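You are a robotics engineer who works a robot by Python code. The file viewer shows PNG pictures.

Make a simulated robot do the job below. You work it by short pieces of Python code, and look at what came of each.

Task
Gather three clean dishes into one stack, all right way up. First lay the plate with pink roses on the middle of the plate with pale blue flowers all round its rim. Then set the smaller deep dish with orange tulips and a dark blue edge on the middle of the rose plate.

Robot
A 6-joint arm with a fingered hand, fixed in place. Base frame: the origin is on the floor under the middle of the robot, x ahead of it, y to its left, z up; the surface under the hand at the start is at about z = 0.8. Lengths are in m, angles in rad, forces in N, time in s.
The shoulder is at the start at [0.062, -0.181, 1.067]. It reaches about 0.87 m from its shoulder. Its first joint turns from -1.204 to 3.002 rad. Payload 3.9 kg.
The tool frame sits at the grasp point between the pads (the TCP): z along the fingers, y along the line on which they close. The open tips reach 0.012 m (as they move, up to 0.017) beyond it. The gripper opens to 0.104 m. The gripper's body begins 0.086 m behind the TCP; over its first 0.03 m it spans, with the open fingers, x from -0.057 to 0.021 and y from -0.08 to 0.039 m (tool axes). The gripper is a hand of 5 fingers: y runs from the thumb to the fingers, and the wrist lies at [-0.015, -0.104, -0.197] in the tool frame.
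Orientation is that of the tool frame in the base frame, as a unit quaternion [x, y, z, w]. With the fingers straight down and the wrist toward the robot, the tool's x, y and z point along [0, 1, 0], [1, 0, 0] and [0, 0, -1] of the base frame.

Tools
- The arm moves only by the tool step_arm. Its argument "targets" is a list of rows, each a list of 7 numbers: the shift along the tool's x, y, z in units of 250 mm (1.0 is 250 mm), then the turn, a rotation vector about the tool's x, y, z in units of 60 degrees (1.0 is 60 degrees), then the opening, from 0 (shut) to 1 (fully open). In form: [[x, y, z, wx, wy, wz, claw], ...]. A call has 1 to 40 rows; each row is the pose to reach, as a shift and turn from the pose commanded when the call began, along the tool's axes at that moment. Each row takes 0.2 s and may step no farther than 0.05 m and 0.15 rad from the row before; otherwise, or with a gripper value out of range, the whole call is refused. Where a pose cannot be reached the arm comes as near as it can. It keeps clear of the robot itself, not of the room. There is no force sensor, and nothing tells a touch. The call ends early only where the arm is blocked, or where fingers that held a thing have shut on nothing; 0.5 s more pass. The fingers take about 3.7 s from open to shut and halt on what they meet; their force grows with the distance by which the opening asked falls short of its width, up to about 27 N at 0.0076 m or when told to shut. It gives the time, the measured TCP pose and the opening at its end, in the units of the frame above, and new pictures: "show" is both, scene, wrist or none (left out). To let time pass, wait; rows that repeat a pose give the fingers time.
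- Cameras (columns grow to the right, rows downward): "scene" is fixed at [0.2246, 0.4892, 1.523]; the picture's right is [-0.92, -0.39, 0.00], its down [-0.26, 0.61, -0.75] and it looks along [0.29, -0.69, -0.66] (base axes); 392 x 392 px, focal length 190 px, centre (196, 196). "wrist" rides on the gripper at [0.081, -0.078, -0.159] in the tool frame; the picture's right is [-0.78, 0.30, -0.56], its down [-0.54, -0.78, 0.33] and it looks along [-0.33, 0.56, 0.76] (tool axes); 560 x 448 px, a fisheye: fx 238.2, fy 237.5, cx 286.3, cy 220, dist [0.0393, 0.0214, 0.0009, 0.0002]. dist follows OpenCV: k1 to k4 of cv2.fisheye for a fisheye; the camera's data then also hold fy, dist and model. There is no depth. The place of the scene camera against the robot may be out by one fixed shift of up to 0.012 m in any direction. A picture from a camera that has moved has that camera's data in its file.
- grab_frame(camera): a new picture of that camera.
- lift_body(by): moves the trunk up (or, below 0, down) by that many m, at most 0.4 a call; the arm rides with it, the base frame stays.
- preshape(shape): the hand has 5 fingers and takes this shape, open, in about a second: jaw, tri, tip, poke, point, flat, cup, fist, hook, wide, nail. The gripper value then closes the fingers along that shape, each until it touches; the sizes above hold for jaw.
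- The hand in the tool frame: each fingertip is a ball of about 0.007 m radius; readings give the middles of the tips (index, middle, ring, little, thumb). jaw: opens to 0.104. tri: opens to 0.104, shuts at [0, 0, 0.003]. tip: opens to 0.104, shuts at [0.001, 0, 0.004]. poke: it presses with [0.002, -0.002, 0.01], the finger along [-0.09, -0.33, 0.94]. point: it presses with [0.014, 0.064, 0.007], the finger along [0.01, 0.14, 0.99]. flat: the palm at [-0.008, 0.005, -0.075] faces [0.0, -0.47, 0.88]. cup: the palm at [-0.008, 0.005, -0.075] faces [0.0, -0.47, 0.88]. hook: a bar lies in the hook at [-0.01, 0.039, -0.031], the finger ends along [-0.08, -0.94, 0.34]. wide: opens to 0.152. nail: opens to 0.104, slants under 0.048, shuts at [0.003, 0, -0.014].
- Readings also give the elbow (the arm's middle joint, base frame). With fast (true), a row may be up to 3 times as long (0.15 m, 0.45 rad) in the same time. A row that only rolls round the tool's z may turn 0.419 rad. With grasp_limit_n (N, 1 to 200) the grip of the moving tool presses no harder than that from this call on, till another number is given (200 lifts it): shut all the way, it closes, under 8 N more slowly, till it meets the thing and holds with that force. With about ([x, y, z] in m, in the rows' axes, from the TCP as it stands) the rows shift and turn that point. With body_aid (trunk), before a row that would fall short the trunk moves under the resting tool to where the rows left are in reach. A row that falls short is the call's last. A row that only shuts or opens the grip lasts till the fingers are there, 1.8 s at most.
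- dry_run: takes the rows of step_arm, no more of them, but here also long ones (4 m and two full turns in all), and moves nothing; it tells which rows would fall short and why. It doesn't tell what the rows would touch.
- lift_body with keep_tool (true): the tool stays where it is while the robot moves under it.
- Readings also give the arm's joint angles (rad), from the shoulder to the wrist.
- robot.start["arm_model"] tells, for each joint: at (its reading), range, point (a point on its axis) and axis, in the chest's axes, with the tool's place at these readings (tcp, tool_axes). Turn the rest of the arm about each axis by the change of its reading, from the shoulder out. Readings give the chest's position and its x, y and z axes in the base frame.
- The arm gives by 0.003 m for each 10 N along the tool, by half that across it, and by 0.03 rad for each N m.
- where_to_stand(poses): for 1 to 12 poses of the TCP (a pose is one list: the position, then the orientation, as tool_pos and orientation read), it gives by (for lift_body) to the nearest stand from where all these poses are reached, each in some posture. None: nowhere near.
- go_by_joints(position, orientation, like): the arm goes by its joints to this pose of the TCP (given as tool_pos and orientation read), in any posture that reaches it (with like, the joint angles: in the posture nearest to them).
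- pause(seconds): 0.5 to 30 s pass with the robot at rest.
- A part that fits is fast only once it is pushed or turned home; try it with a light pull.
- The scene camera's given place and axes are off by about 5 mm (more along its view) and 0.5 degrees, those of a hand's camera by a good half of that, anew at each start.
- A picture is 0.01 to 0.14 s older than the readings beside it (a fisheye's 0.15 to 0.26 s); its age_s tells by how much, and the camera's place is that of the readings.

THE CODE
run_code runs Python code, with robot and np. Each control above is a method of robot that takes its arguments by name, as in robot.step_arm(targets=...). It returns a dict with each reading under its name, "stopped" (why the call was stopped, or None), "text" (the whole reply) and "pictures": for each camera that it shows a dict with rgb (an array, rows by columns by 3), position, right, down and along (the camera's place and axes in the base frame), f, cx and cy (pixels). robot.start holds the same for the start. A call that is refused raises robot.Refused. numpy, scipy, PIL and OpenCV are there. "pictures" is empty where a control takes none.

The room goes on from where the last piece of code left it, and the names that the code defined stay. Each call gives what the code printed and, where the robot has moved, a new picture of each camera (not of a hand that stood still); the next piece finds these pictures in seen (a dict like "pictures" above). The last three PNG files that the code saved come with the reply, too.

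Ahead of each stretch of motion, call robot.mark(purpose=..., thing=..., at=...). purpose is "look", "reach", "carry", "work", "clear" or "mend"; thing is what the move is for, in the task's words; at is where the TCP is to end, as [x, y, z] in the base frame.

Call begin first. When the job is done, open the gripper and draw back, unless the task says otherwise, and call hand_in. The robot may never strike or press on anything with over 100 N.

Request:
begin()

```text
The code runs in /workdir/runs/start0.
t: 0.0
tool_pos: [0.5, -0.3509, 1.0815]
orientation: [0.707, 0.707, 0.0, -0.001]
width: 0.1037
shape: jaw
fingertips: [[0.0064, 0.0583, 0.003], [-0.0107, 0.0589, 0.0036], [-0.0282, 0.0595, 0.0006], [-0.0432, 0.0566, -0.0193], [-0.0007, -0.0588, 0.0026]]
joint angles: [0.223, 2.566, 0.0, 2.012, 2.264, -0.614, 0.415]
elbow: [0.0833, -0.3616, 1.3453]
trunk travel left (down, up): [-0.182, 0.275]
chest position: [0.0241, -0.0027, 1.0732]
chest axes: [[0.9802, 0.001, -0.1982], [-0.0004, 1.0, 0.0032], [0.1982, -0.003, 0.9802]]
at 0 s; pictures: scene, wrist
```

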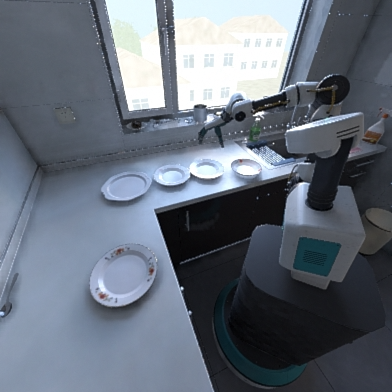

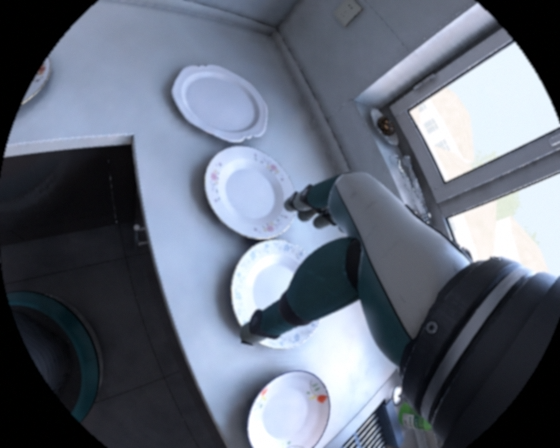

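```python
from PIL import Image
import cv2, pprint
S=robot.start
for k,v in S.items():
    if k not in('pictures',): print(k, v)
for n,p in S['pictures'].items():
    print(n,{k:v for k,v in p.items() if k!='rgb'})
sc=S['pictures']['scene']; wr=S['pictures']['wrist']
Image.fromarray(sc['rgb'][130:230,90:280]).resize((190*7,700),Image.BICUBIC).save('a.png')
Image.fromarray(sc['rgb'][230:320,75:175]).resize((1000,900),Image.BICUBIC).save('b.png')
Image.fromarray(wr['rgb'][50:448,140:370]).resize((230*3,398*3),Image.BICUBIC).save('c.png')
```

```text
stopped None
text t: 0.0
tool_pos: [0.5, -0.3509, 1.0815]
orientation: [0.707, 0.707, 0.0, -0.001]
width: 0.1037
shape: jaw
fingertips: [[0.0064, 0.0583, 0.003], [-0.0107, 0.0589, 0.0036], [-0.0282, 0.0595, 0.0006], [-0.0432, 0.0566, -0.0193], [-0.0007, -0.0588, 0.0026]]
joint angles: [0.223, 2.566, 0.0, 2.012, 2.264, -0.614, 0.415]
elbow: [0.0833, -0.3616, 1.3453]
trunk travel left (down, up): [-0.182, 0.275]
chest position: [0.0241, -0.0027, 1.0732]
chest axes: [[0.9802, 0.001, -0.1982], [-0.0004, 1.0, 0.0032], [0.1982, -0.003, 0.9802]]
t 0.0
tool_pos [0.5, -0.3509, 1.0815]
orientation [0.707, 0.707, 0.0, -0.001]
width 0.1037
shape jaw
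fingertips [[0.0064, 0.0583, 0.003], [-0.0107, 0.0589, 0.0036], [-0.0282, 0.0595, 0.0006], [-0.0432, 0.0566, -0.0193], [-0.0007, -0.0588, 0.0026]]
joint angles [0.223, 2.566, 0.0, 2.012, 2.264, -0.614, 0.415]
elbow [0.0833, -0.3616, 1.3453]
trunk travel left (down, up) [-0.182, 0.275]
chest position [0.0241, -0.0027, 1.0732]
chest axes [[0.9802, 0.001, -0.1982], [-0.0004, 1.0, 0.0032], [0.1982, -0.003, 0.9802]]
arm_model {'at': [0.22305, 2.56633, 0.0, 2.01167, 2.26317, -0.61418, 0.41539], 'range': [[-1.15192, 2.96706], [-0.40143, 2.56563], [0.0, 0.0], [0.03491, 2.51327], [-2.86234, 2.86234], [-2.00713, 2.00713], [-3.00197, 3.00197]], 'point': [[0.0381, -0.1082, 0.0011], [0.038, -0.1779, 0.0014], [0.0195, -0.2317, 0.0827], [0.0052, -0.3571, 0.2793], [0.1058, -0.3493, 0.2899], [0.3205, -0.3581, 0.2782], [0.3616, -0.3583, 0.2417]], 'axis': [[-0.0006, -1.0, 0.0031], [-0.9749, -0.0001, -0.2227], [0.0, 0.0, 0.0], [-0.1206, 0.8408, 0.5278], [0.9615, 0.2311, -0.1484], [0.2669, -0.9136, 0.3068], [0.7486, -0.0039, -0.663]], 'slides': [False, False, False, False, False, False, False], 'tcp': [0.462, -0.3441, 0.1056], 'tool_axes': [[0.0007, 1.0, -0.0051], [0.98, 0.0004, 0.1988], [0.1988, -0.0052, -0.98]]}
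scene {'position': array([0.2246, 0.4892, 1.523 ]), 'right': array([-0.9223, -0.3864,  0.    ]), 'down': array([-0.2556,  0.6101, -0.75  ]), 'along': array([ 0.2898, -0.6917, -0.6615]), 'f': 190.1, 'cx': 196.0, 'cy': 196.0, 'age_s': 0.025}
wrist {'position': array([ 0.4228, -0.27  ,  1.2407]), 'right': array([ 0.2971, -0.7765,  0.5556]), 'down': array([-0.7765, -0.5351, -0.3327]), 'along': array([ 0.5556, -0.3326, -0.7619]), 'f': 238.2, 'cx': 286.3, 'cy': 220.0, 'fy': 237.5, 'dist': array([0.0393, 0.0214, 0.0009, 0.0002]), 'model': 'fisheye', 'age_s': 0.233}
at 0 s; pictures: a.png, b.png, c.png
```

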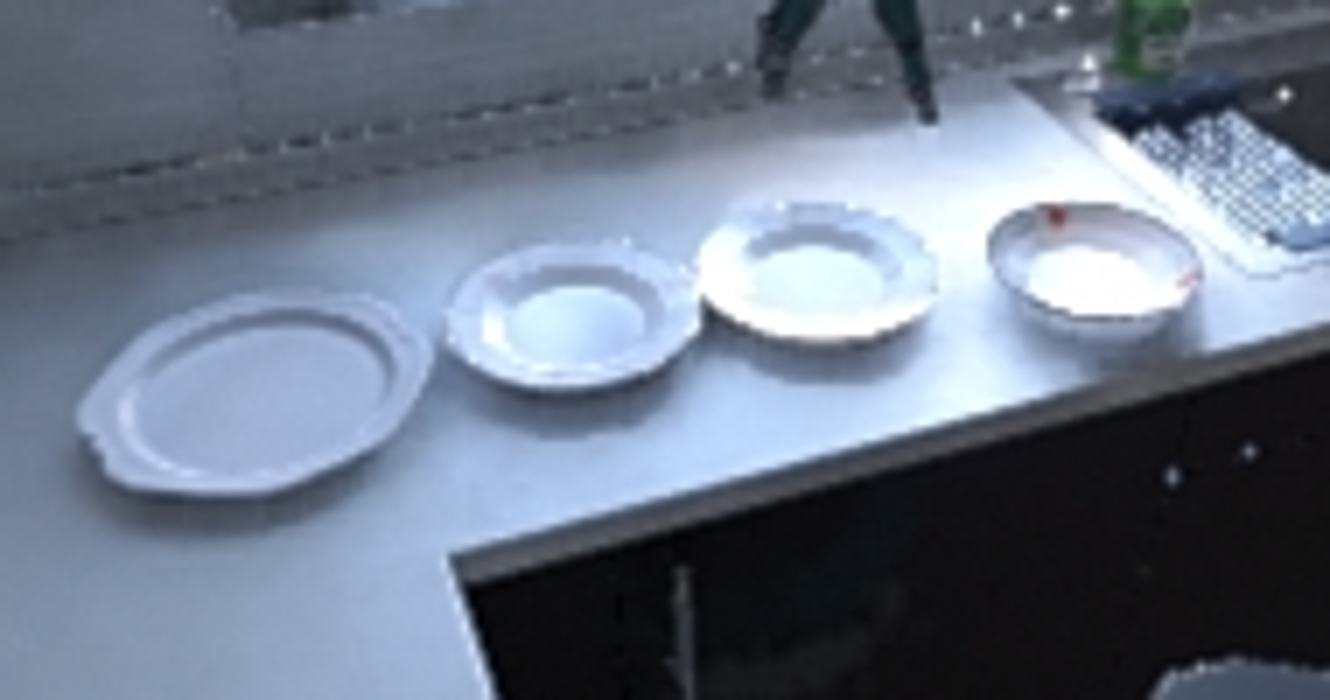

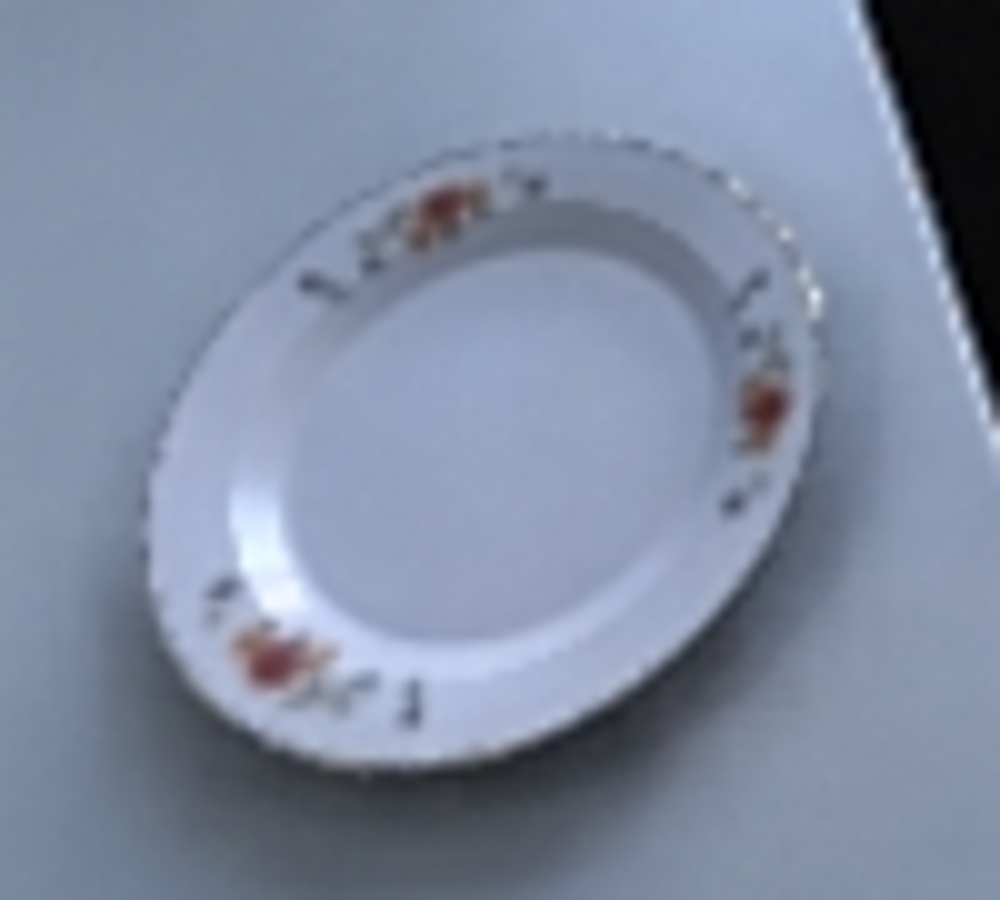

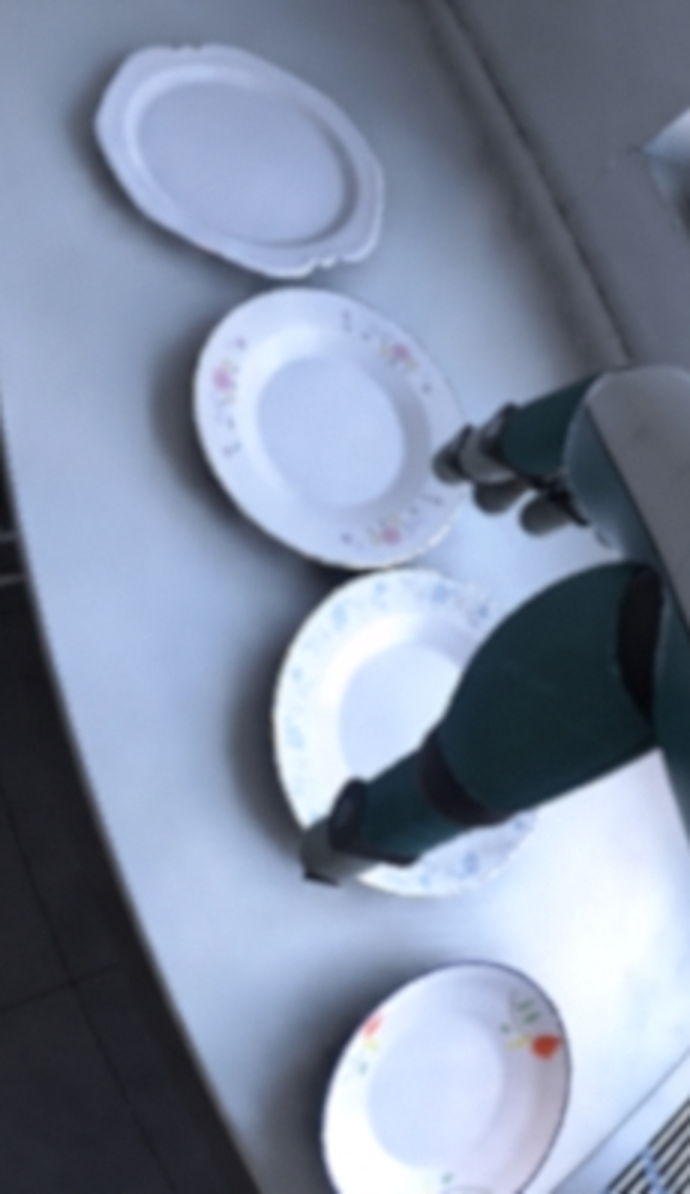

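```python
from scipy.spatial.transform import Rotation as Rot
from scipy.optimize import least_squares
from scipy import ndimage as ndi
def proj(cam,P):
    P=np.atleast_2d(P)-cam['position']
    x=P@cam['right'];y=P@cam['down'];z=P@cam['along']
    if cam.get('model')=='fisheye':
        r=np.hypot(x,y);th=np.arctan2(r,z);k=cam['dist']
        td=th*(1+k[0]*th**2+k[1]*th**4+k[2]*th**6+k[3]*th**8)
        s=td/np.maximum(r,1e-9)
        return np.stack([cam['f']*x*s+cam['cx'],cam['fy']*y*s+cam['cy']],-1)
    return np.stack([cam['f']*x/z+cam['cx'],cam['f']*y/z+cam['cy']],-1)
def ray(cam,uv):
    uv=np.atleast_2d(np.array(uv,float))
    x=(uv[:,0]-cam['cx'])/cam['f'];y=(uv[:,1]-cam['cy'])/cam.get('fy',cam['f'])
    if cam.get('model')=='fisheye':
        td=np.hypot(x,y);th=td.copy();k=cam['dist']
        for i in range(30):
            th=th-(th*(1+k[0]*th**2+k[1]*th**4+k[2]*th**6+k[3]*th**8)-td)/(1+3*k[0]*th**2+5*k[1]*th**4+7*k[2]*th**6+9*k[3]*th**8)
        s=np.sin(th)/np.maximum(td,1e-9);x=x*s;y=y*s;z=np.cos(th)
    else: z=np.ones_like(x)
    d=x[:,None]*cam['right']+y[:,None]*cam['down']+z[:,None]*cam['along']
    return d/np.linalg.norm(d,axis=1)[:,None]
def onz(cam,uv,z):
    d=ray(cam,uv);t=(z-cam['position'][2])/d[:,2]
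    return cam['position']+d*t[:,None]
def top(cam,z,x0,x1,y0,y1,res=0.001):
    xs=np.arange(x1,x0,-res);ys=np.arange(y1,y0,-res)
    X,Y=np.meshgrid(xs,ys,indexing='ij')
    uv=proj(cam,np.stack([X.ravel(),Y.ravel(),np.full(X.size,z)],1)).reshape(*X.shape,2).astype(np.float32)
    im=cv2.remap(cam['rgb'],uv[...,0]-0.5*(cam.get('model')!='fisheye'),uv[...,1]-0.5*(cam.get('model')!='fisheye'),cv2.INTER_CUBIC)
    for x in np.arange(np.ceil(x0*10)/10,x1,0.1):
        r=int((x1-x)/res);cv2.line(im,(0,r),(im.shape[1],r),(255,255,0),1);cv2.putText(im,'x%.1f'%x,(2,r-2),0,0.4,(255,0,0))
    for y in np.arange(np.ceil(y0*10)/10,y1,0.1):
        c=int((y1-y)/res);cv2.line(im,(c,0),(c,im.shape[0]),(255,255,0),1);cv2.putText(im,'y%.1f'%y,(c+2,12),0,0.4,(255,0,0))
    return im
Image.fromarray(top(sc,0.82,0.0,1.1,-0.8,0.5)).save('a.png')
Image.fromarray(top(wr,0.82,0.0,1.1,-0.8,0.5)).save('b.png')
```

```text
at 0 s; pictures: a.png, b.png
```

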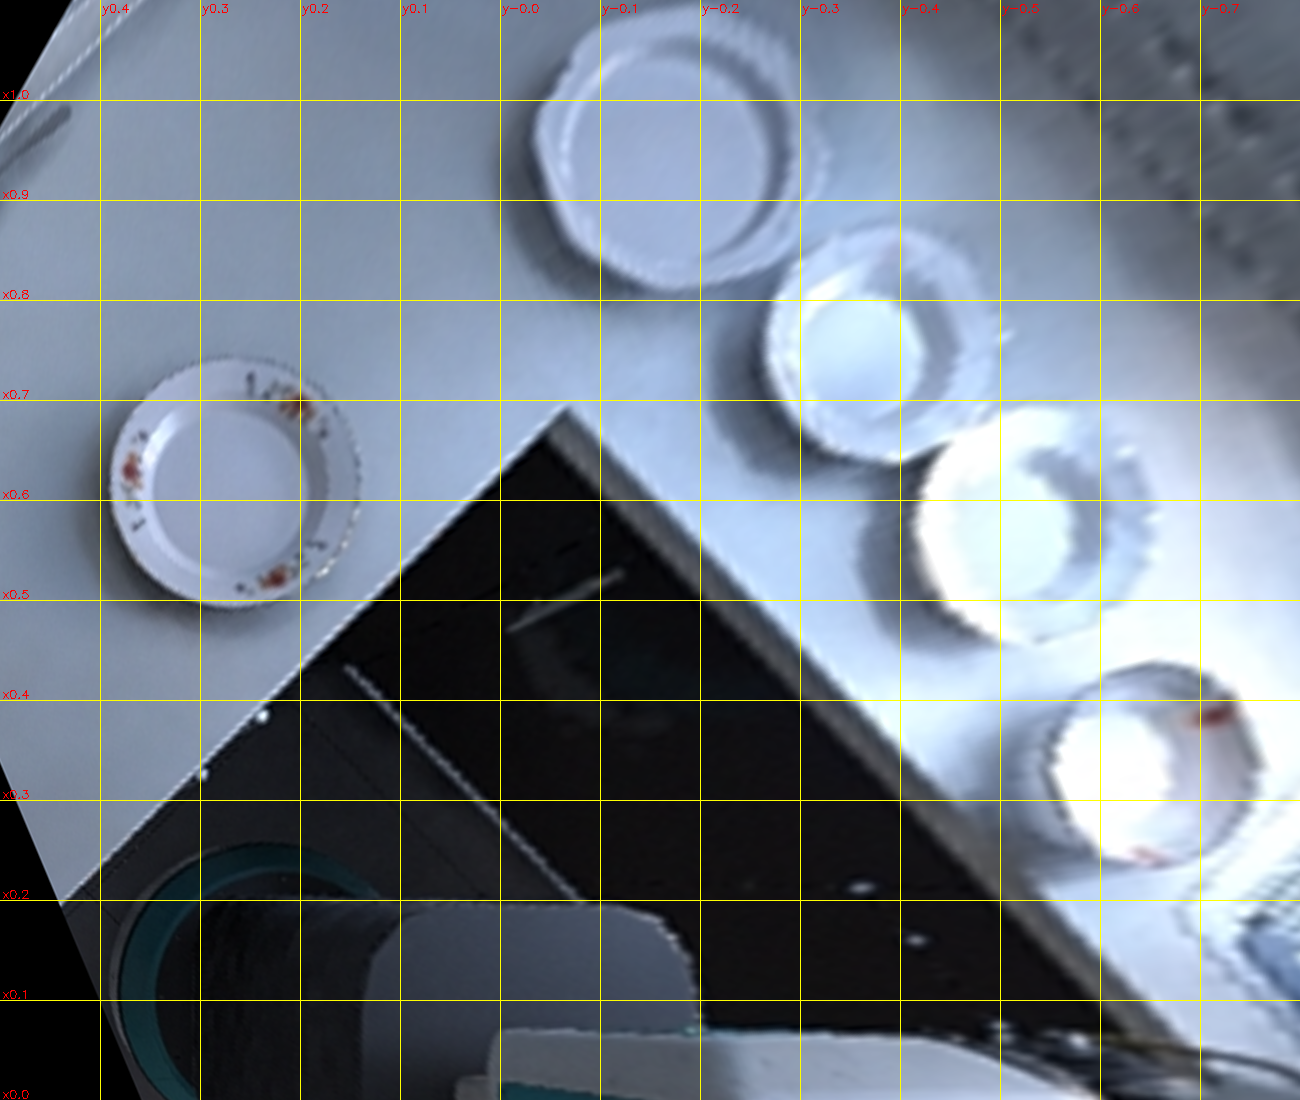

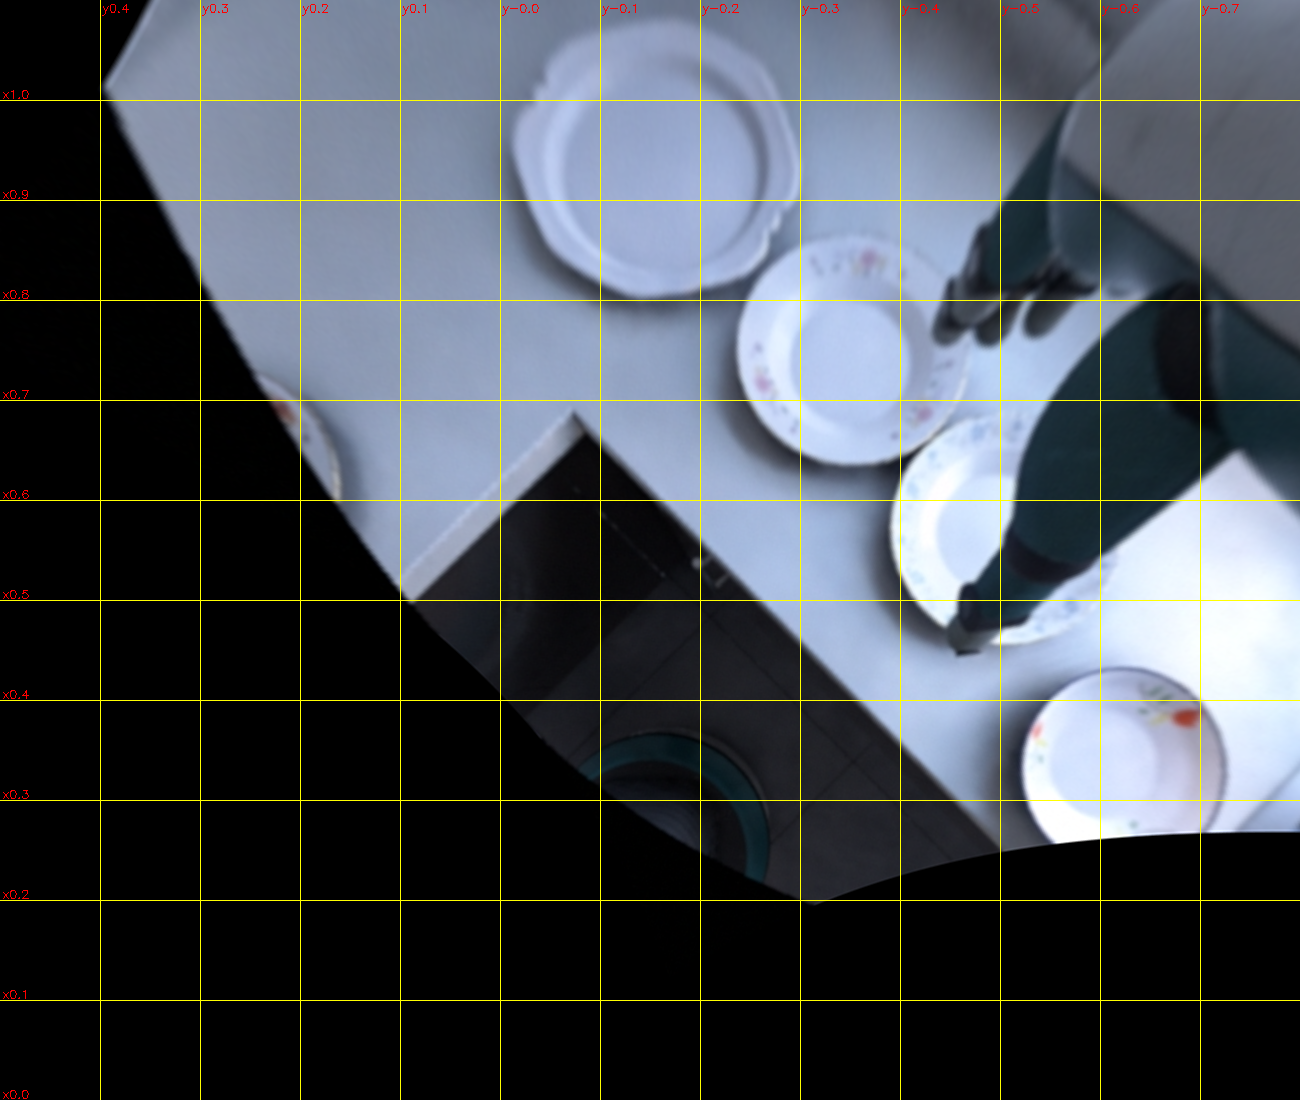

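```python
def avg(cam,n=6):
    ps=[robot.grab_frame(camera=cam)['pictures'][cam] for i in range(n)]
    p=dict(ps[-1]);p['rgb']=np.mean([q['rgb'].astype(float) for q in ps],0).round().astype(np.uint8);return p
sc0=avg('scene');wr0=avg('wrist')
def crop(cam,u0,u1,v0,v1,k,curves=(),gamma=1.0,name=None,pts=()):
    im=cam['rgb'][v0:v1,u0:u1].astype(float)/255
    im=(im**gamma*255).astype(np.uint8)
    im=cv2.resize(im,None,fx=k,fy=k,interpolation=cv2.INTER_CUBIC)
    for C in curves:
        uv=proj(cam,C)
        for a,b in uv: cv2.circle(im,(int((a-u0+.5)*k),int((b-v0+.5)*k)),1,(255,0,0),-1)
    for a,b in pts: cv2.circle(im,(int((a-u0+.5)*k),int((b-v0+.5)*k)),2,(0,255,0),-1)
    st=10 if k>=5 else 20
    for u in range(-(-u0//st)*st,u1,st): cv2.putText(im,str(u),(int((u-u0+.5)*k),12),0,.35,(255,255,0));cv2.line(im,(int((u-u0+.5)*k),0),(int((u-u0+.5)*k),20),(255,255,0))
    for v in range(-(-v0//st)*st,v1,st): cv2.putText(im,str(v),(0,int((v-v0+.5)*k)-2),0,.35,(255,255,0));cv2.line(im,(0,int((v-v0+.5)*k)),(20,int((v-v0+.5)*k)),(255,255,0))
    if name: Image.fromarray(im).save(name)
    return im
crop(wr0,190,350,130,360,5,name='a.png',gamma=2)
crop(wr0,230,520,150,400,4,name='b.png',gamma=.6)
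crop(sc0,145,270,90,195,9,name='c.png',gamma=1.3)
print(robot.grab_frame(camera='wrist')['text'])
```

```text
taken
at 0 s; pictures: a.png, b.png, c.png
```

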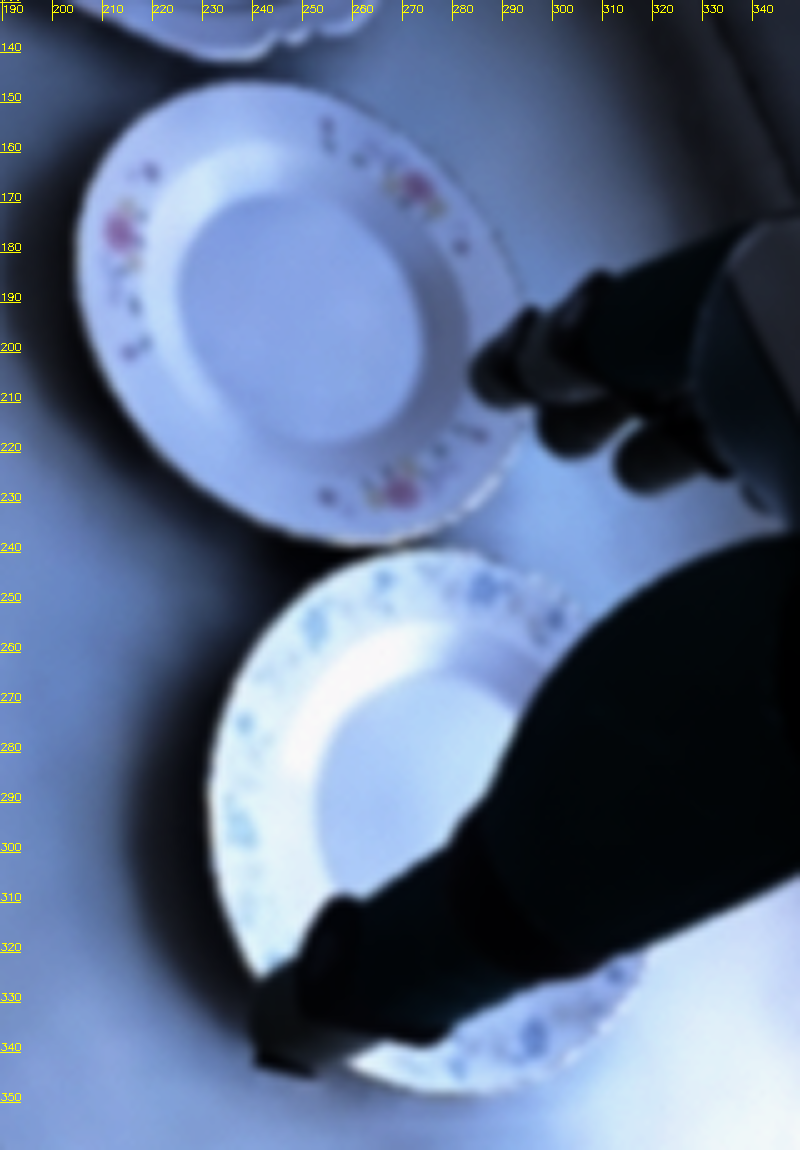

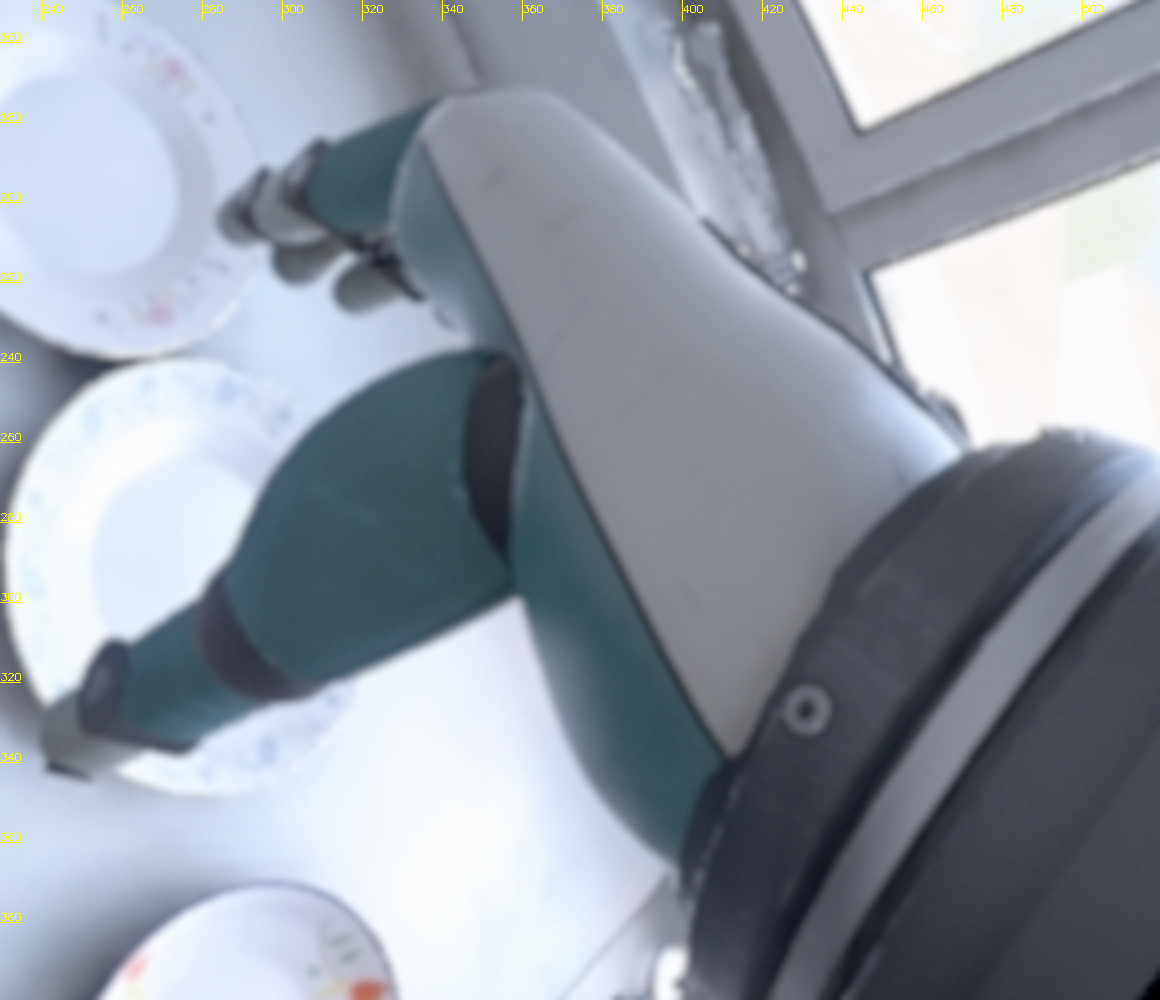

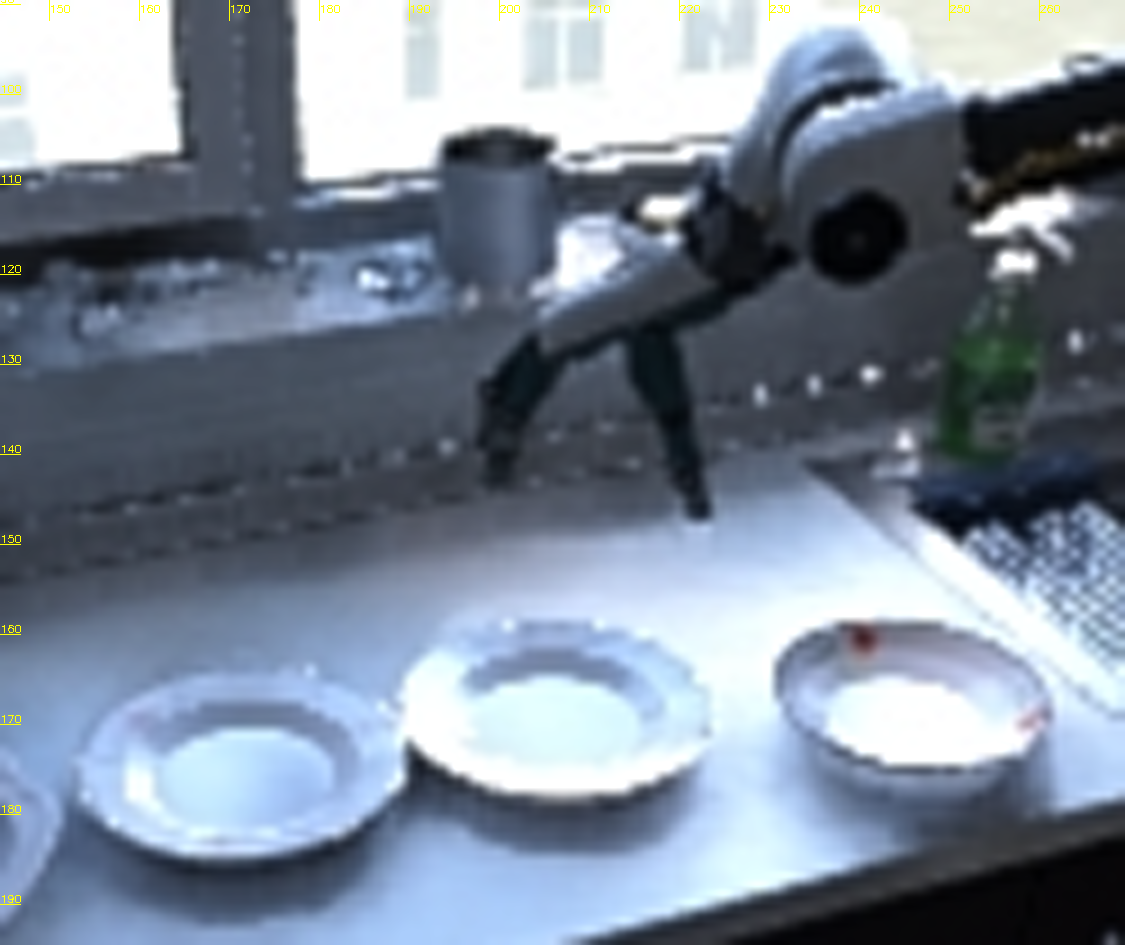

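```python
def px(L,u0,v0,k): return np.array(L,float)/k-0.5+np.array([u0,v0])
W=lambda L:px(L,190,130,5); Sx=lambda L:px(L,145,90,9)
obs={
'rose_rim':[(wr0,W([(77,250),(90,180),(130,120),(180,91),(240,81),(320,95),(400,135),(470,200),(515,275),(520,445),(480,505),(430,535),(370,544),(290,533),(210,495),(140,430),(95,350)])),
            (sc0,Sx([(77,770),(100,722),(160,685),(250,671),(330,680),(385,710),(407,760),(385,805),(320,843),(230,858),(150,848),(100,818)]))],
'rose_bot':[(wr0,W([(178,290),(195,235),(240,198),(330,198),(385,250),(415,310),(422,355),(405,410),(365,437),(320,442),(190,345)])),
            (sc0,Sx([(160,775),(185,742),(250,727),(310,740),(335,770),(322,800)]))],
'rose_in':[(wr0,W([(150,215),(185,160),(240,141),(445,250),(468,320),(465,380),(440,430),(380,475),(330,482),(143,300),(165,370)])),
           (sc0,Sx([(126,770),(160,720),(245,700),(320,715),(358,760),(340,800)]))],
'blue_rim':[(wr0,W([(209,790),(222,700),(260,628),(320,574),(380,552),(440,549),(510,563),(570,600),(218,880),(245,955),(360,1068),(420,1090),(480,1094),(550,1075),(610,1030),(640,980)])),
            (sc0,Sx([(400,705),(425,663),(480,630),(550,618),(630,630),(690,668),(711,715),(690,760),(630,790),(560,798),(480,785),(425,752)]))],
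'blue_bot':[(wr0,W([(316,800),(328,740),(365,695),(430,673),(480,683),(515,708),(322,865)])),
            (sc0,Sx([(470,697),(505,680),(550,675),(600,682),(635,705),(641,725)]))],
'tul_rim':[(wr0,px([(322,1130),(335,1070),(370,1015),(420,974),(470,962),(520,975),(557,1020),(570,1080),(558,1140),(530,1185),(330,1185)],140,50,3)),
           (sc0,Sx([(775,680),(795,645),(840,624),(900,620),(970,635),(1025,670),(1050,715),(1025,752),(960,770),(890,765),(825,738),(790,710)]))],
'tul_bot':[(wr0,px([(368,1100),(385,1055),(420,1030),(455,1027),(490,1050),(501,1085),(485,1130),(450,1155),(410,1157),(378,1135)],140,50,3)),
           (sc0,Sx([(824,715),(845,688),(900,676),(950,688),(985,725)]))],
}
def fitc(ob,p0):
    def f(p):
        r=[]
        for cam,uv in ob:
            if cam.get('model')!='fisheye': uv=uv+0.5
            P=onz(cam,uv,p[2]);r+=list(np.hypot(P[:,0]-p[0],P[:,1]-p[1])-p[3])
        return r
    s=least_squares(f,p0);return s.x,np.std(s.fun)
for k,ob in obs.items():
    c=onz(ob[0][0],ob[0][1],.84).mean(0)
    print(k,*[np.round(a,4) for a in fitc(ob,[*c,.1])])
def tri(*cu):
    A=np.zeros((3,3));b=np.zeros(3)
    for cam,uv in cu:
        d=ray(cam,np.array(uv)+(0.5 if cam.get('model')!='fisheye' else 0))[0];M=np.eye(3)-np.outer(d,d);A+=M;b+=M@cam['position']
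    P=np.linalg.solve(A,b);return P,[np.round(proj(c,P)[0]-u,1) for c,u in cu]
R0=Rot.from_quat(S['orientation']);tips=R0.apply(S['fingertips'])+S['tool_pos']
print(proj(sc0,tips)-.5,Sx([(497,472),(695,508)]));print(proj(wr0,tips), W([(500,375),(575,425),(648,462),(290,1035)]))
crop(wr0,100,170,115,175,12,name='a.png');crop(sc0,135,195,190,240,12,name='b.png')
crop(wr0,235,345,360,448,9,name='c.png',gamma=2.5)
```

```text
rose_rim [ 0.7333 -0.3488  0.8463  0.1105] 0.0032
rose_bot [ 0.7304 -0.3464  0.834   0.0596] 0.0027
rose_in [ 0.7324 -0.3449  0.8436  0.08  ] 0.0031
blue_rim [ 0.5618 -0.4921  0.849   0.1107] 0.0031
blue_bot [ 0.5604 -0.4904  0.8366  0.061 ] 0.0023
tul_rim [ 0.3316 -0.595   0.8554  0.0959] 0.0032
tul_bot [ 0.335  -0.5917  0.8363  0.0507] 0.0048
[[198.32411009 144.31314829]
 [199.46293716 142.99900461]
 [200.61317362 141.03774539]
 [202.26102218 136.3410724 ]
 [220.85505166 147.81247885]] [[199.72222222 141.94444444]
 [221.72222222 145.94444444]]
[[294.74808574 207.95102328]
 [308.02919078 217.4589901 ]
 [323.1497244  225.47855625]
 [347.55803265 229.52255014]
 [257.34801297 334.2043491 ]] [[289.5 204.5]
 [304.5 214.5]
 [319.1 221.9]
 [247.5 336.5]]
at 0 s; pictures: a.png, b.png, c.png
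```

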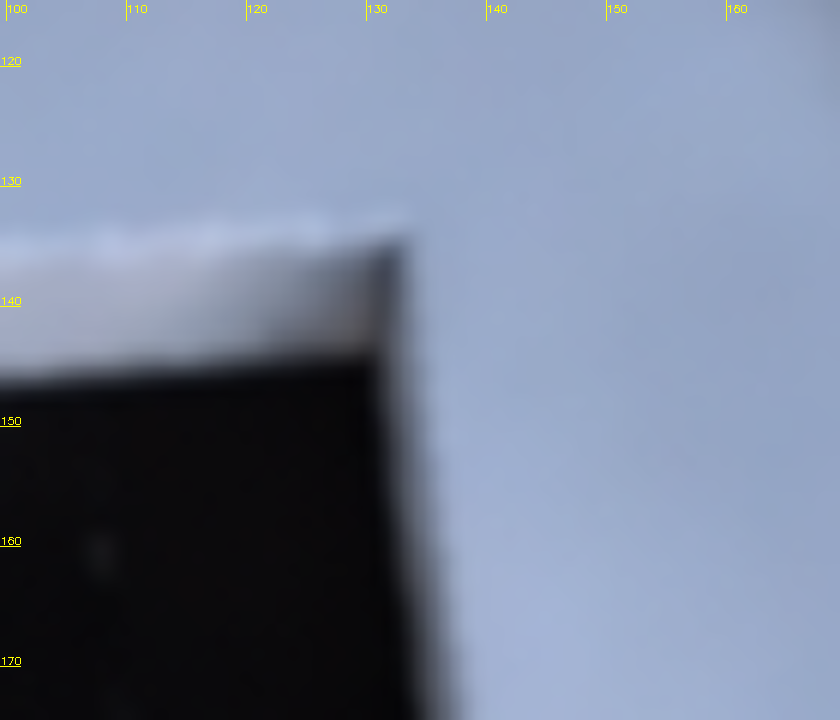

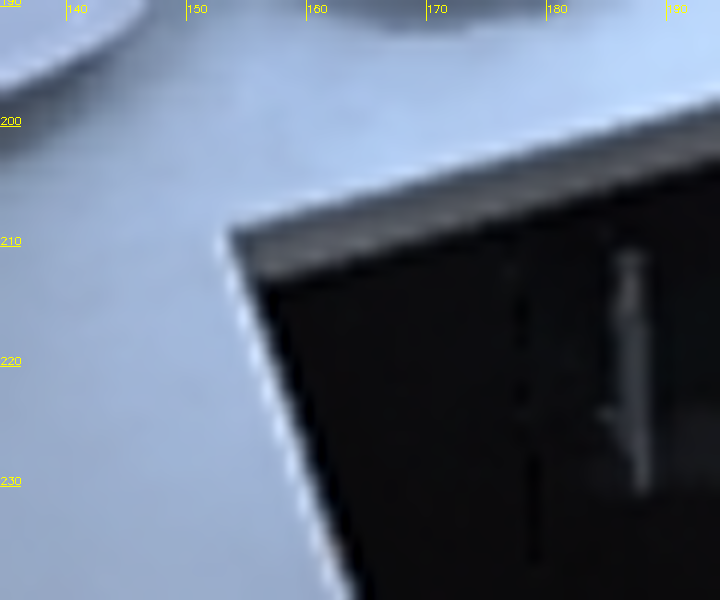

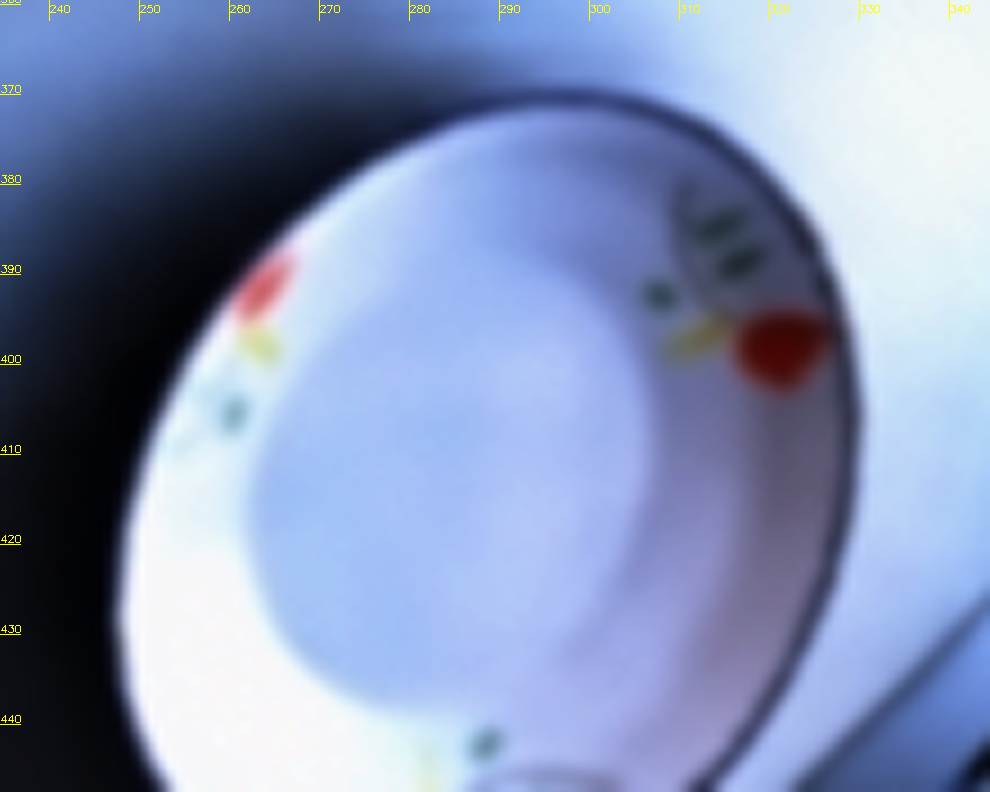

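```python
AM=S['arm_model'];q0=np.array(AM['at']);rng=np.array(AM['range'])
def chest(r): return np.array(r['chest position']),np.array(r['chest axes']).T
CH=chest(S)
def fk(q,ch=None,pts=False):
    ch=ch or CH
    R=np.eye(3);t=np.zeros(3);J=[]
    for i in range(7):
        a=np.array(AM['axis'][i]);p=np.array(AM['point'][i]);J.append(ch[1]@(R@p+t)+ch[0])
        if i==2: continue
        Ri=Rot.from_rotvec(a/np.linalg.norm(a)*(q[i]-q0[i])).as_matrix()
        t=R@(p-Ri@p)+t;R=R@Ri
    P=ch[1]@(R@np.array(AM['tcp'])+t)+ch[0];M=ch[1]@R@np.array(AM['tool_axes']).T
    return (P,Rot.from_matrix(M),np.array(J)) if pts else (P,Rot.from_matrix(M))
idx=[0,1,3,4,5,6]
def ik(P,R,qi,ch=None):
    def f(x):
        q=np.zeros(7);q[idx]=x;p,r=fk(q,ch);return np.r_[p-P,0.3*(r*R.inv()).as_rotvec()]
    s=least_squares(f,np.clip(np.array(qi)[idx],rng[idx,0]+1e-4,rng[idx,1]-1e-4),bounds=(rng[idx,0],rng[idx,1]))
    q=np.zeros(7);q[idx]=s.x;return q,np.linalg.norm(s.fun)
def allik(P,R,n=25,ch=None):
    out=[];rs=np.random.RandomState(0)
    for i in range(n):
        q,e=ik(P,R,rs.uniform(rng[:,0],rng[:,1]),ch)
        if e<1e-3 and not any(np.abs(q-o).max()<.05 for o in out): out.append(q)
    return out
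def oriA(head,pitch,roll=0):
    h,a=np.radians([head,pitch])
    z=np.array([np.cos(h)*np.cos(a),np.sin(h)*np.cos(a),-np.sin(a)]);x=np.array([np.sin(h),-np.cos(h),0]);y=np.cross(z,x)
    return Rot.from_matrix(np.stack([x,y,z],1))*Rot.from_rotvec([0,0,np.radians(roll)])
def hv(h): return np.array([np.cos(np.radians(h)),np.sin(np.radians(h)),0])
np.set_printoptions(precision=4,suppress=True,linewidth=150)
print(fk(q0,pts=True)[0],fk(q0,pts=True)[2])
for nm,c,r,p,hs in [('rose',[.733,-.349,.84],.09,20,[-20,-45]),('blue',[.562,-.492,.86],.09,20,[-20,-45,-70]),('tul',[.332,-.595,.85],.085,40,[-45,-70])]:
    for h in hs:
        print(nm,h)
        for q in allik(np.array(c)-r*hv(h),oriA(h,p),15): print('   ',q.round(2))
```

```text
[ 0.498  -0.3467  1.084 ] [[ 0.0617 -0.1109  1.0664]
 [ 0.0617 -0.1806  1.0665]
 [ 0.0597 -0.2346  1.1497]
 [ 0.0847 -0.3606  1.3448]
 [ 0.1854 -0.3528  1.3353]
 [ 0.3935 -0.3613  1.2812]
 [ 0.4266 -0.3614  1.2373]]
rose -20
    [ 0.81  0.04  0.    1.7  -0.15 -1.76 -2.88]
rose -45
    [0.96 0.12 0.   1.53 2.85 1.83 0.58]
    [ 0.97 -0.16  0.    1.34 -0.55 -1.69 -2.45]
blue -20
blue -45
    [ 0.57  0.94  0.    2.   -2.57  1.88  0.95]
    [-0.36  2.21  0.    2.28  0.9  -0.95 -0.98]
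    [-0.39  2.49  0.    1.9  -1.75  0.65  1.8 ]
blue -70
tul -45
tul -70
at 0 s; pictures: none, as the robot has not moved
```

```python
def pose(P,R): return [float(v) for v in np.r_[P,R.as_quat()]]
for nm,c,r,p,hs in [('rose',[.733,-.349,.84],.09,20,[-20,-35,-50,-65]),('blue',[.562,-.492,.86],.09,20,[-20,-35,-50,-65]),('blue',[.562,-.492,.89],.09,0,[-20,-35,-50,-65]),('tul',[.332,-.595,.85],.085,40,[-30,-45,-60,-75,-90]),('tulplace',[.562,-.492,.87],.085,40,[-30,-45,-60,-75])]:
    for h in hs:
        w=robot.where_to_stand(poses=[pose(np.array(c)-r*hv(h),oriA(h,p))])
        print(nm,p,h,w['text'].replace('\n',' | '))
```

```text
rose 20 -20 by: 0.0
rose 20 -35 by: 0.0
rose 20 -50 by: -0.1
rose 20 -65 by: -0.1
blue 20 -20 by: 0.1
blue 20 -35 by: 0.0
blue 20 -50 by: 0.0
blue 20 -65 by: 0.1
blue 0 -20 by: 0.1
blue 0 -35 by: 0.0
blue 0 -50 by: 0.0
blue 0 -65 by: 0.0
tul 40 -30 by: None
tul 40 -45 by: None
tul 40 -60 by: 0.2
tul 40 -75 by: 0.2
tul 40 -90 by: 0.1
tulplace 40 -30 by: 0.0
tulplace 40 -45 by: 0.0
tulplace 40 -60 by: 0.0
tulplace 40 -75 by: 0.1
at 0 s; pictures: scene, wrist
```

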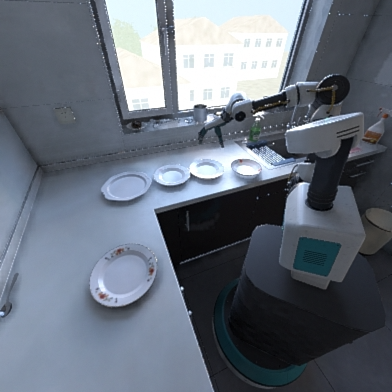

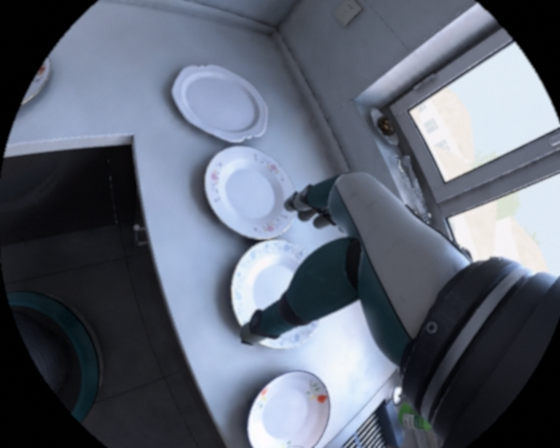

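```python
for dz in [0.12,0.25]:
  ch=(CH[0]+[0,0,dz],CH[1]);print('dz',dz)
  for nm,c,r,p,hs in [('rose',[.733,-.349,.84],.09,20,[-20,-45]),('blue',[.562,-.492,.86],.09,20,[-20,-45]),('tul',[.332,-.595,.85],.085,40,[-45,-70]),('tulp',[.562,-.492,.87],.085,40,[-45])]:
    for h in hs:
        print(nm,h,*[q.round(2) for q in allik(np.array(c)-r*hv(h),oriA(h,p),10,ch)])
```

```text
dz 0.12
rose -20 [ 0.63  0.03  0.    1.55 -0.16 -1.44 -2.82]
rose -45 [0.8  0.11 0.   1.37 2.85 1.54 0.69] [ 0.82 -0.14  0.    1.19 -0.54 -1.42 -2.32]
blue -20 [-0.09  1.41  0.    1.87 -2.24  0.91  0.84] [-0.13  1.05  0.    2.14  0.51 -1.18 -2.21] [-0.52  1.61  0.    2.13  0.43 -0.79 -1.61] [-0.56  2.1   0.    1.89 -2.37  0.47  1.65]
blue -45 [ 0.33  0.81  0.    1.91 -2.76  1.61  0.95] [ 0.33  0.32  0.    1.97 -0.09 -1.7  -2.36] [-0.79  2.32  0.    2.1   0.53 -0.81 -0.58]
tul -45
tul -70
tulp -45 [ 0.54  0.82  0.    1.67 -2.47  1.83  0.8 ] [-0.64  2.41  0.    2.01  1.37 -0.5  -1.27] [-0.69  2.39  0.    1.6  -1.12  0.53  1.1 ]
dz 0.25
rose -20 [ 0.57  0.03  0.    1.21 -0.19 -1.04 -2.74]
rose -45 [0.78 0.09 0.   0.99 2.8  1.16 0.82] [ 0.8  -0.11  0.    0.77 -0.6  -1.04 -2.09]
blue -20 [-0.    0.91  0.    1.61 -2.51  0.87  0.5 ] [-0.02  0.57  0.    1.8   0.27 -1.05 -2.59]
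blue -45 [ 0.23  0.23  0.    1.66 -0.19 -1.29 -2.3 ]
tul -45
tul -70 [-0.34  1.3   0.    1.7  -2.17  1.04  1.49] [-0.39  1.03  0.    2.01  0.62 -1.26 -1.45]
tulp -45 [ 0.41  0.67  0.    1.47 -2.63  1.53  0.72] [ 0.4   0.36  0.    1.62  0.2  -1.66 -2.37]
at 0 s; pictures: none, as the robot has not moved
```

```python
def side(cam,P,R,x=0.006,res=0.00025,yr=(-.12,.10),zr=(-.17,.04),gamma=.6,du=(0,0)):
    ys=np.arange(*yr,res);zs=np.arange(*zr,res)
    Y,Z=np.meshgrid(ys,zs,indexing='ij')
    Q=R.apply(np.stack([np.full(Y.size,x),Y.ravel(),Z.ravel()],1))+P
    uv=(proj(cam,Q)+du).reshape(*Y.shape,2).astype(np.float32)
    im=cv2.remap(((cam['rgb']/255)**gamma*255).astype(np.uint8),uv[...,0],uv[...,1],cv2.INTER_CUBIC)
    for y in np.arange(-.2,.2,.02):
        r=int(round((y-yr[0])/res));cv2.line(im,(0,r),(im.shape[1],r),(255,255,0),1);cv2.putText(im,'y%.2f'%y,(2,r-2),0,0.4,(255,0,0))
    for z in np.arange(-.2,.3,.02):
        c=int(round((z-zr[0])/res));cv2.line(im,(c,0),(c,im.shape[0]),(255,255,0),1);cv2.putText(im,'z%.2f'%z,(c+2,12),0,0.4,(255,0,0))
    return im
P0=np.array(S['tool_pos'])
Image.fromarray(side(wr0,P0,R0,du=(-3,-2))).save('a.png')
Image.fromarray(side(sc0,P0,R0,du=(.3,-2.5))).save('b.png')
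print(tri((wr0,(134,133)),(sc0,(153.3,208.3))))
ch=(CH[0]+[0,0,.22],CH[1])
for h in [-25,-35]:
    qg,e=ik(np.array([.733,-.349,.90])-.17*hv(h),oriA(h,22),[.6,0,0,1.2,-.2,-1,-2.7],ch);print(qg,e)
for s in np.linspace(0,1,11):
    p,r,J=fk(q0+(qg-q0)*s,ch,True);print(p,J[3],J[5])
```

```text
(array([ 0.6965, -0.0704,  0.817 ]), [array([ 0.3, -0.5]), array([0.7, 0.6])])
[ 0.4363 -0.1191  0.      1.712  -0.3372 -1.4502 -2.7511] 2.281494808183097e-11
[ 0.52   -0.2271  0.      1.5525 -0.5311 -1.4261 -2.5511] 1.1455312101808294e-08
[ 0.498  -0.3467  1.304 ] [ 0.0847 -0.3606  1.5648] [ 0.3935 -0.3613  1.5012]
[ 0.5093 -0.4121  1.2874] [ 0.0798 -0.4302  1.505 ] [ 0.3947 -0.4186  1.4793]
[ 0.5238 -0.4745  1.2567] [ 0.0798 -0.4804  1.4285] [ 0.3959 -0.4674  1.44  ]
[ 0.5388 -0.5268  1.2127] [ 0.0856 -0.5074  1.3414] [ 0.3991 -0.5023  1.3856]
[ 0.5524 -0.5621  1.1575] [ 0.0972 -0.509   1.2509] [ 0.4055 -0.5182  1.3203]
[ 0.5639 -0.5744  1.0947] [ 0.1136 -0.4852  1.1643] [ 0.4158 -0.5114  1.25  ]
[ 0.5737 -0.5597  1.0302] [ 0.1331 -0.4377  1.0885] [ 0.4299 -0.4803  1.1819]
[ 0.5823 -0.5166  0.9712] [ 0.1534 -0.3703  1.0296] [ 0.4464 -0.4254  1.1236]
[ 0.5895 -0.4471  0.9255] [ 0.1718 -0.2882  0.992 ] [ 0.4631 -0.3495  1.082 ]
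[ 0.5941 -0.3562  0.9001] [ 0.1856 -0.1978  0.9786] [ 0.477  -0.2577  1.0631]
[ 0.5937 -0.2515  0.9   ] [ 0.1921 -0.106   0.99  ] [ 0.4847 -0.1568  1.0707]
at 0 s; pictures: a.png, b.png
```

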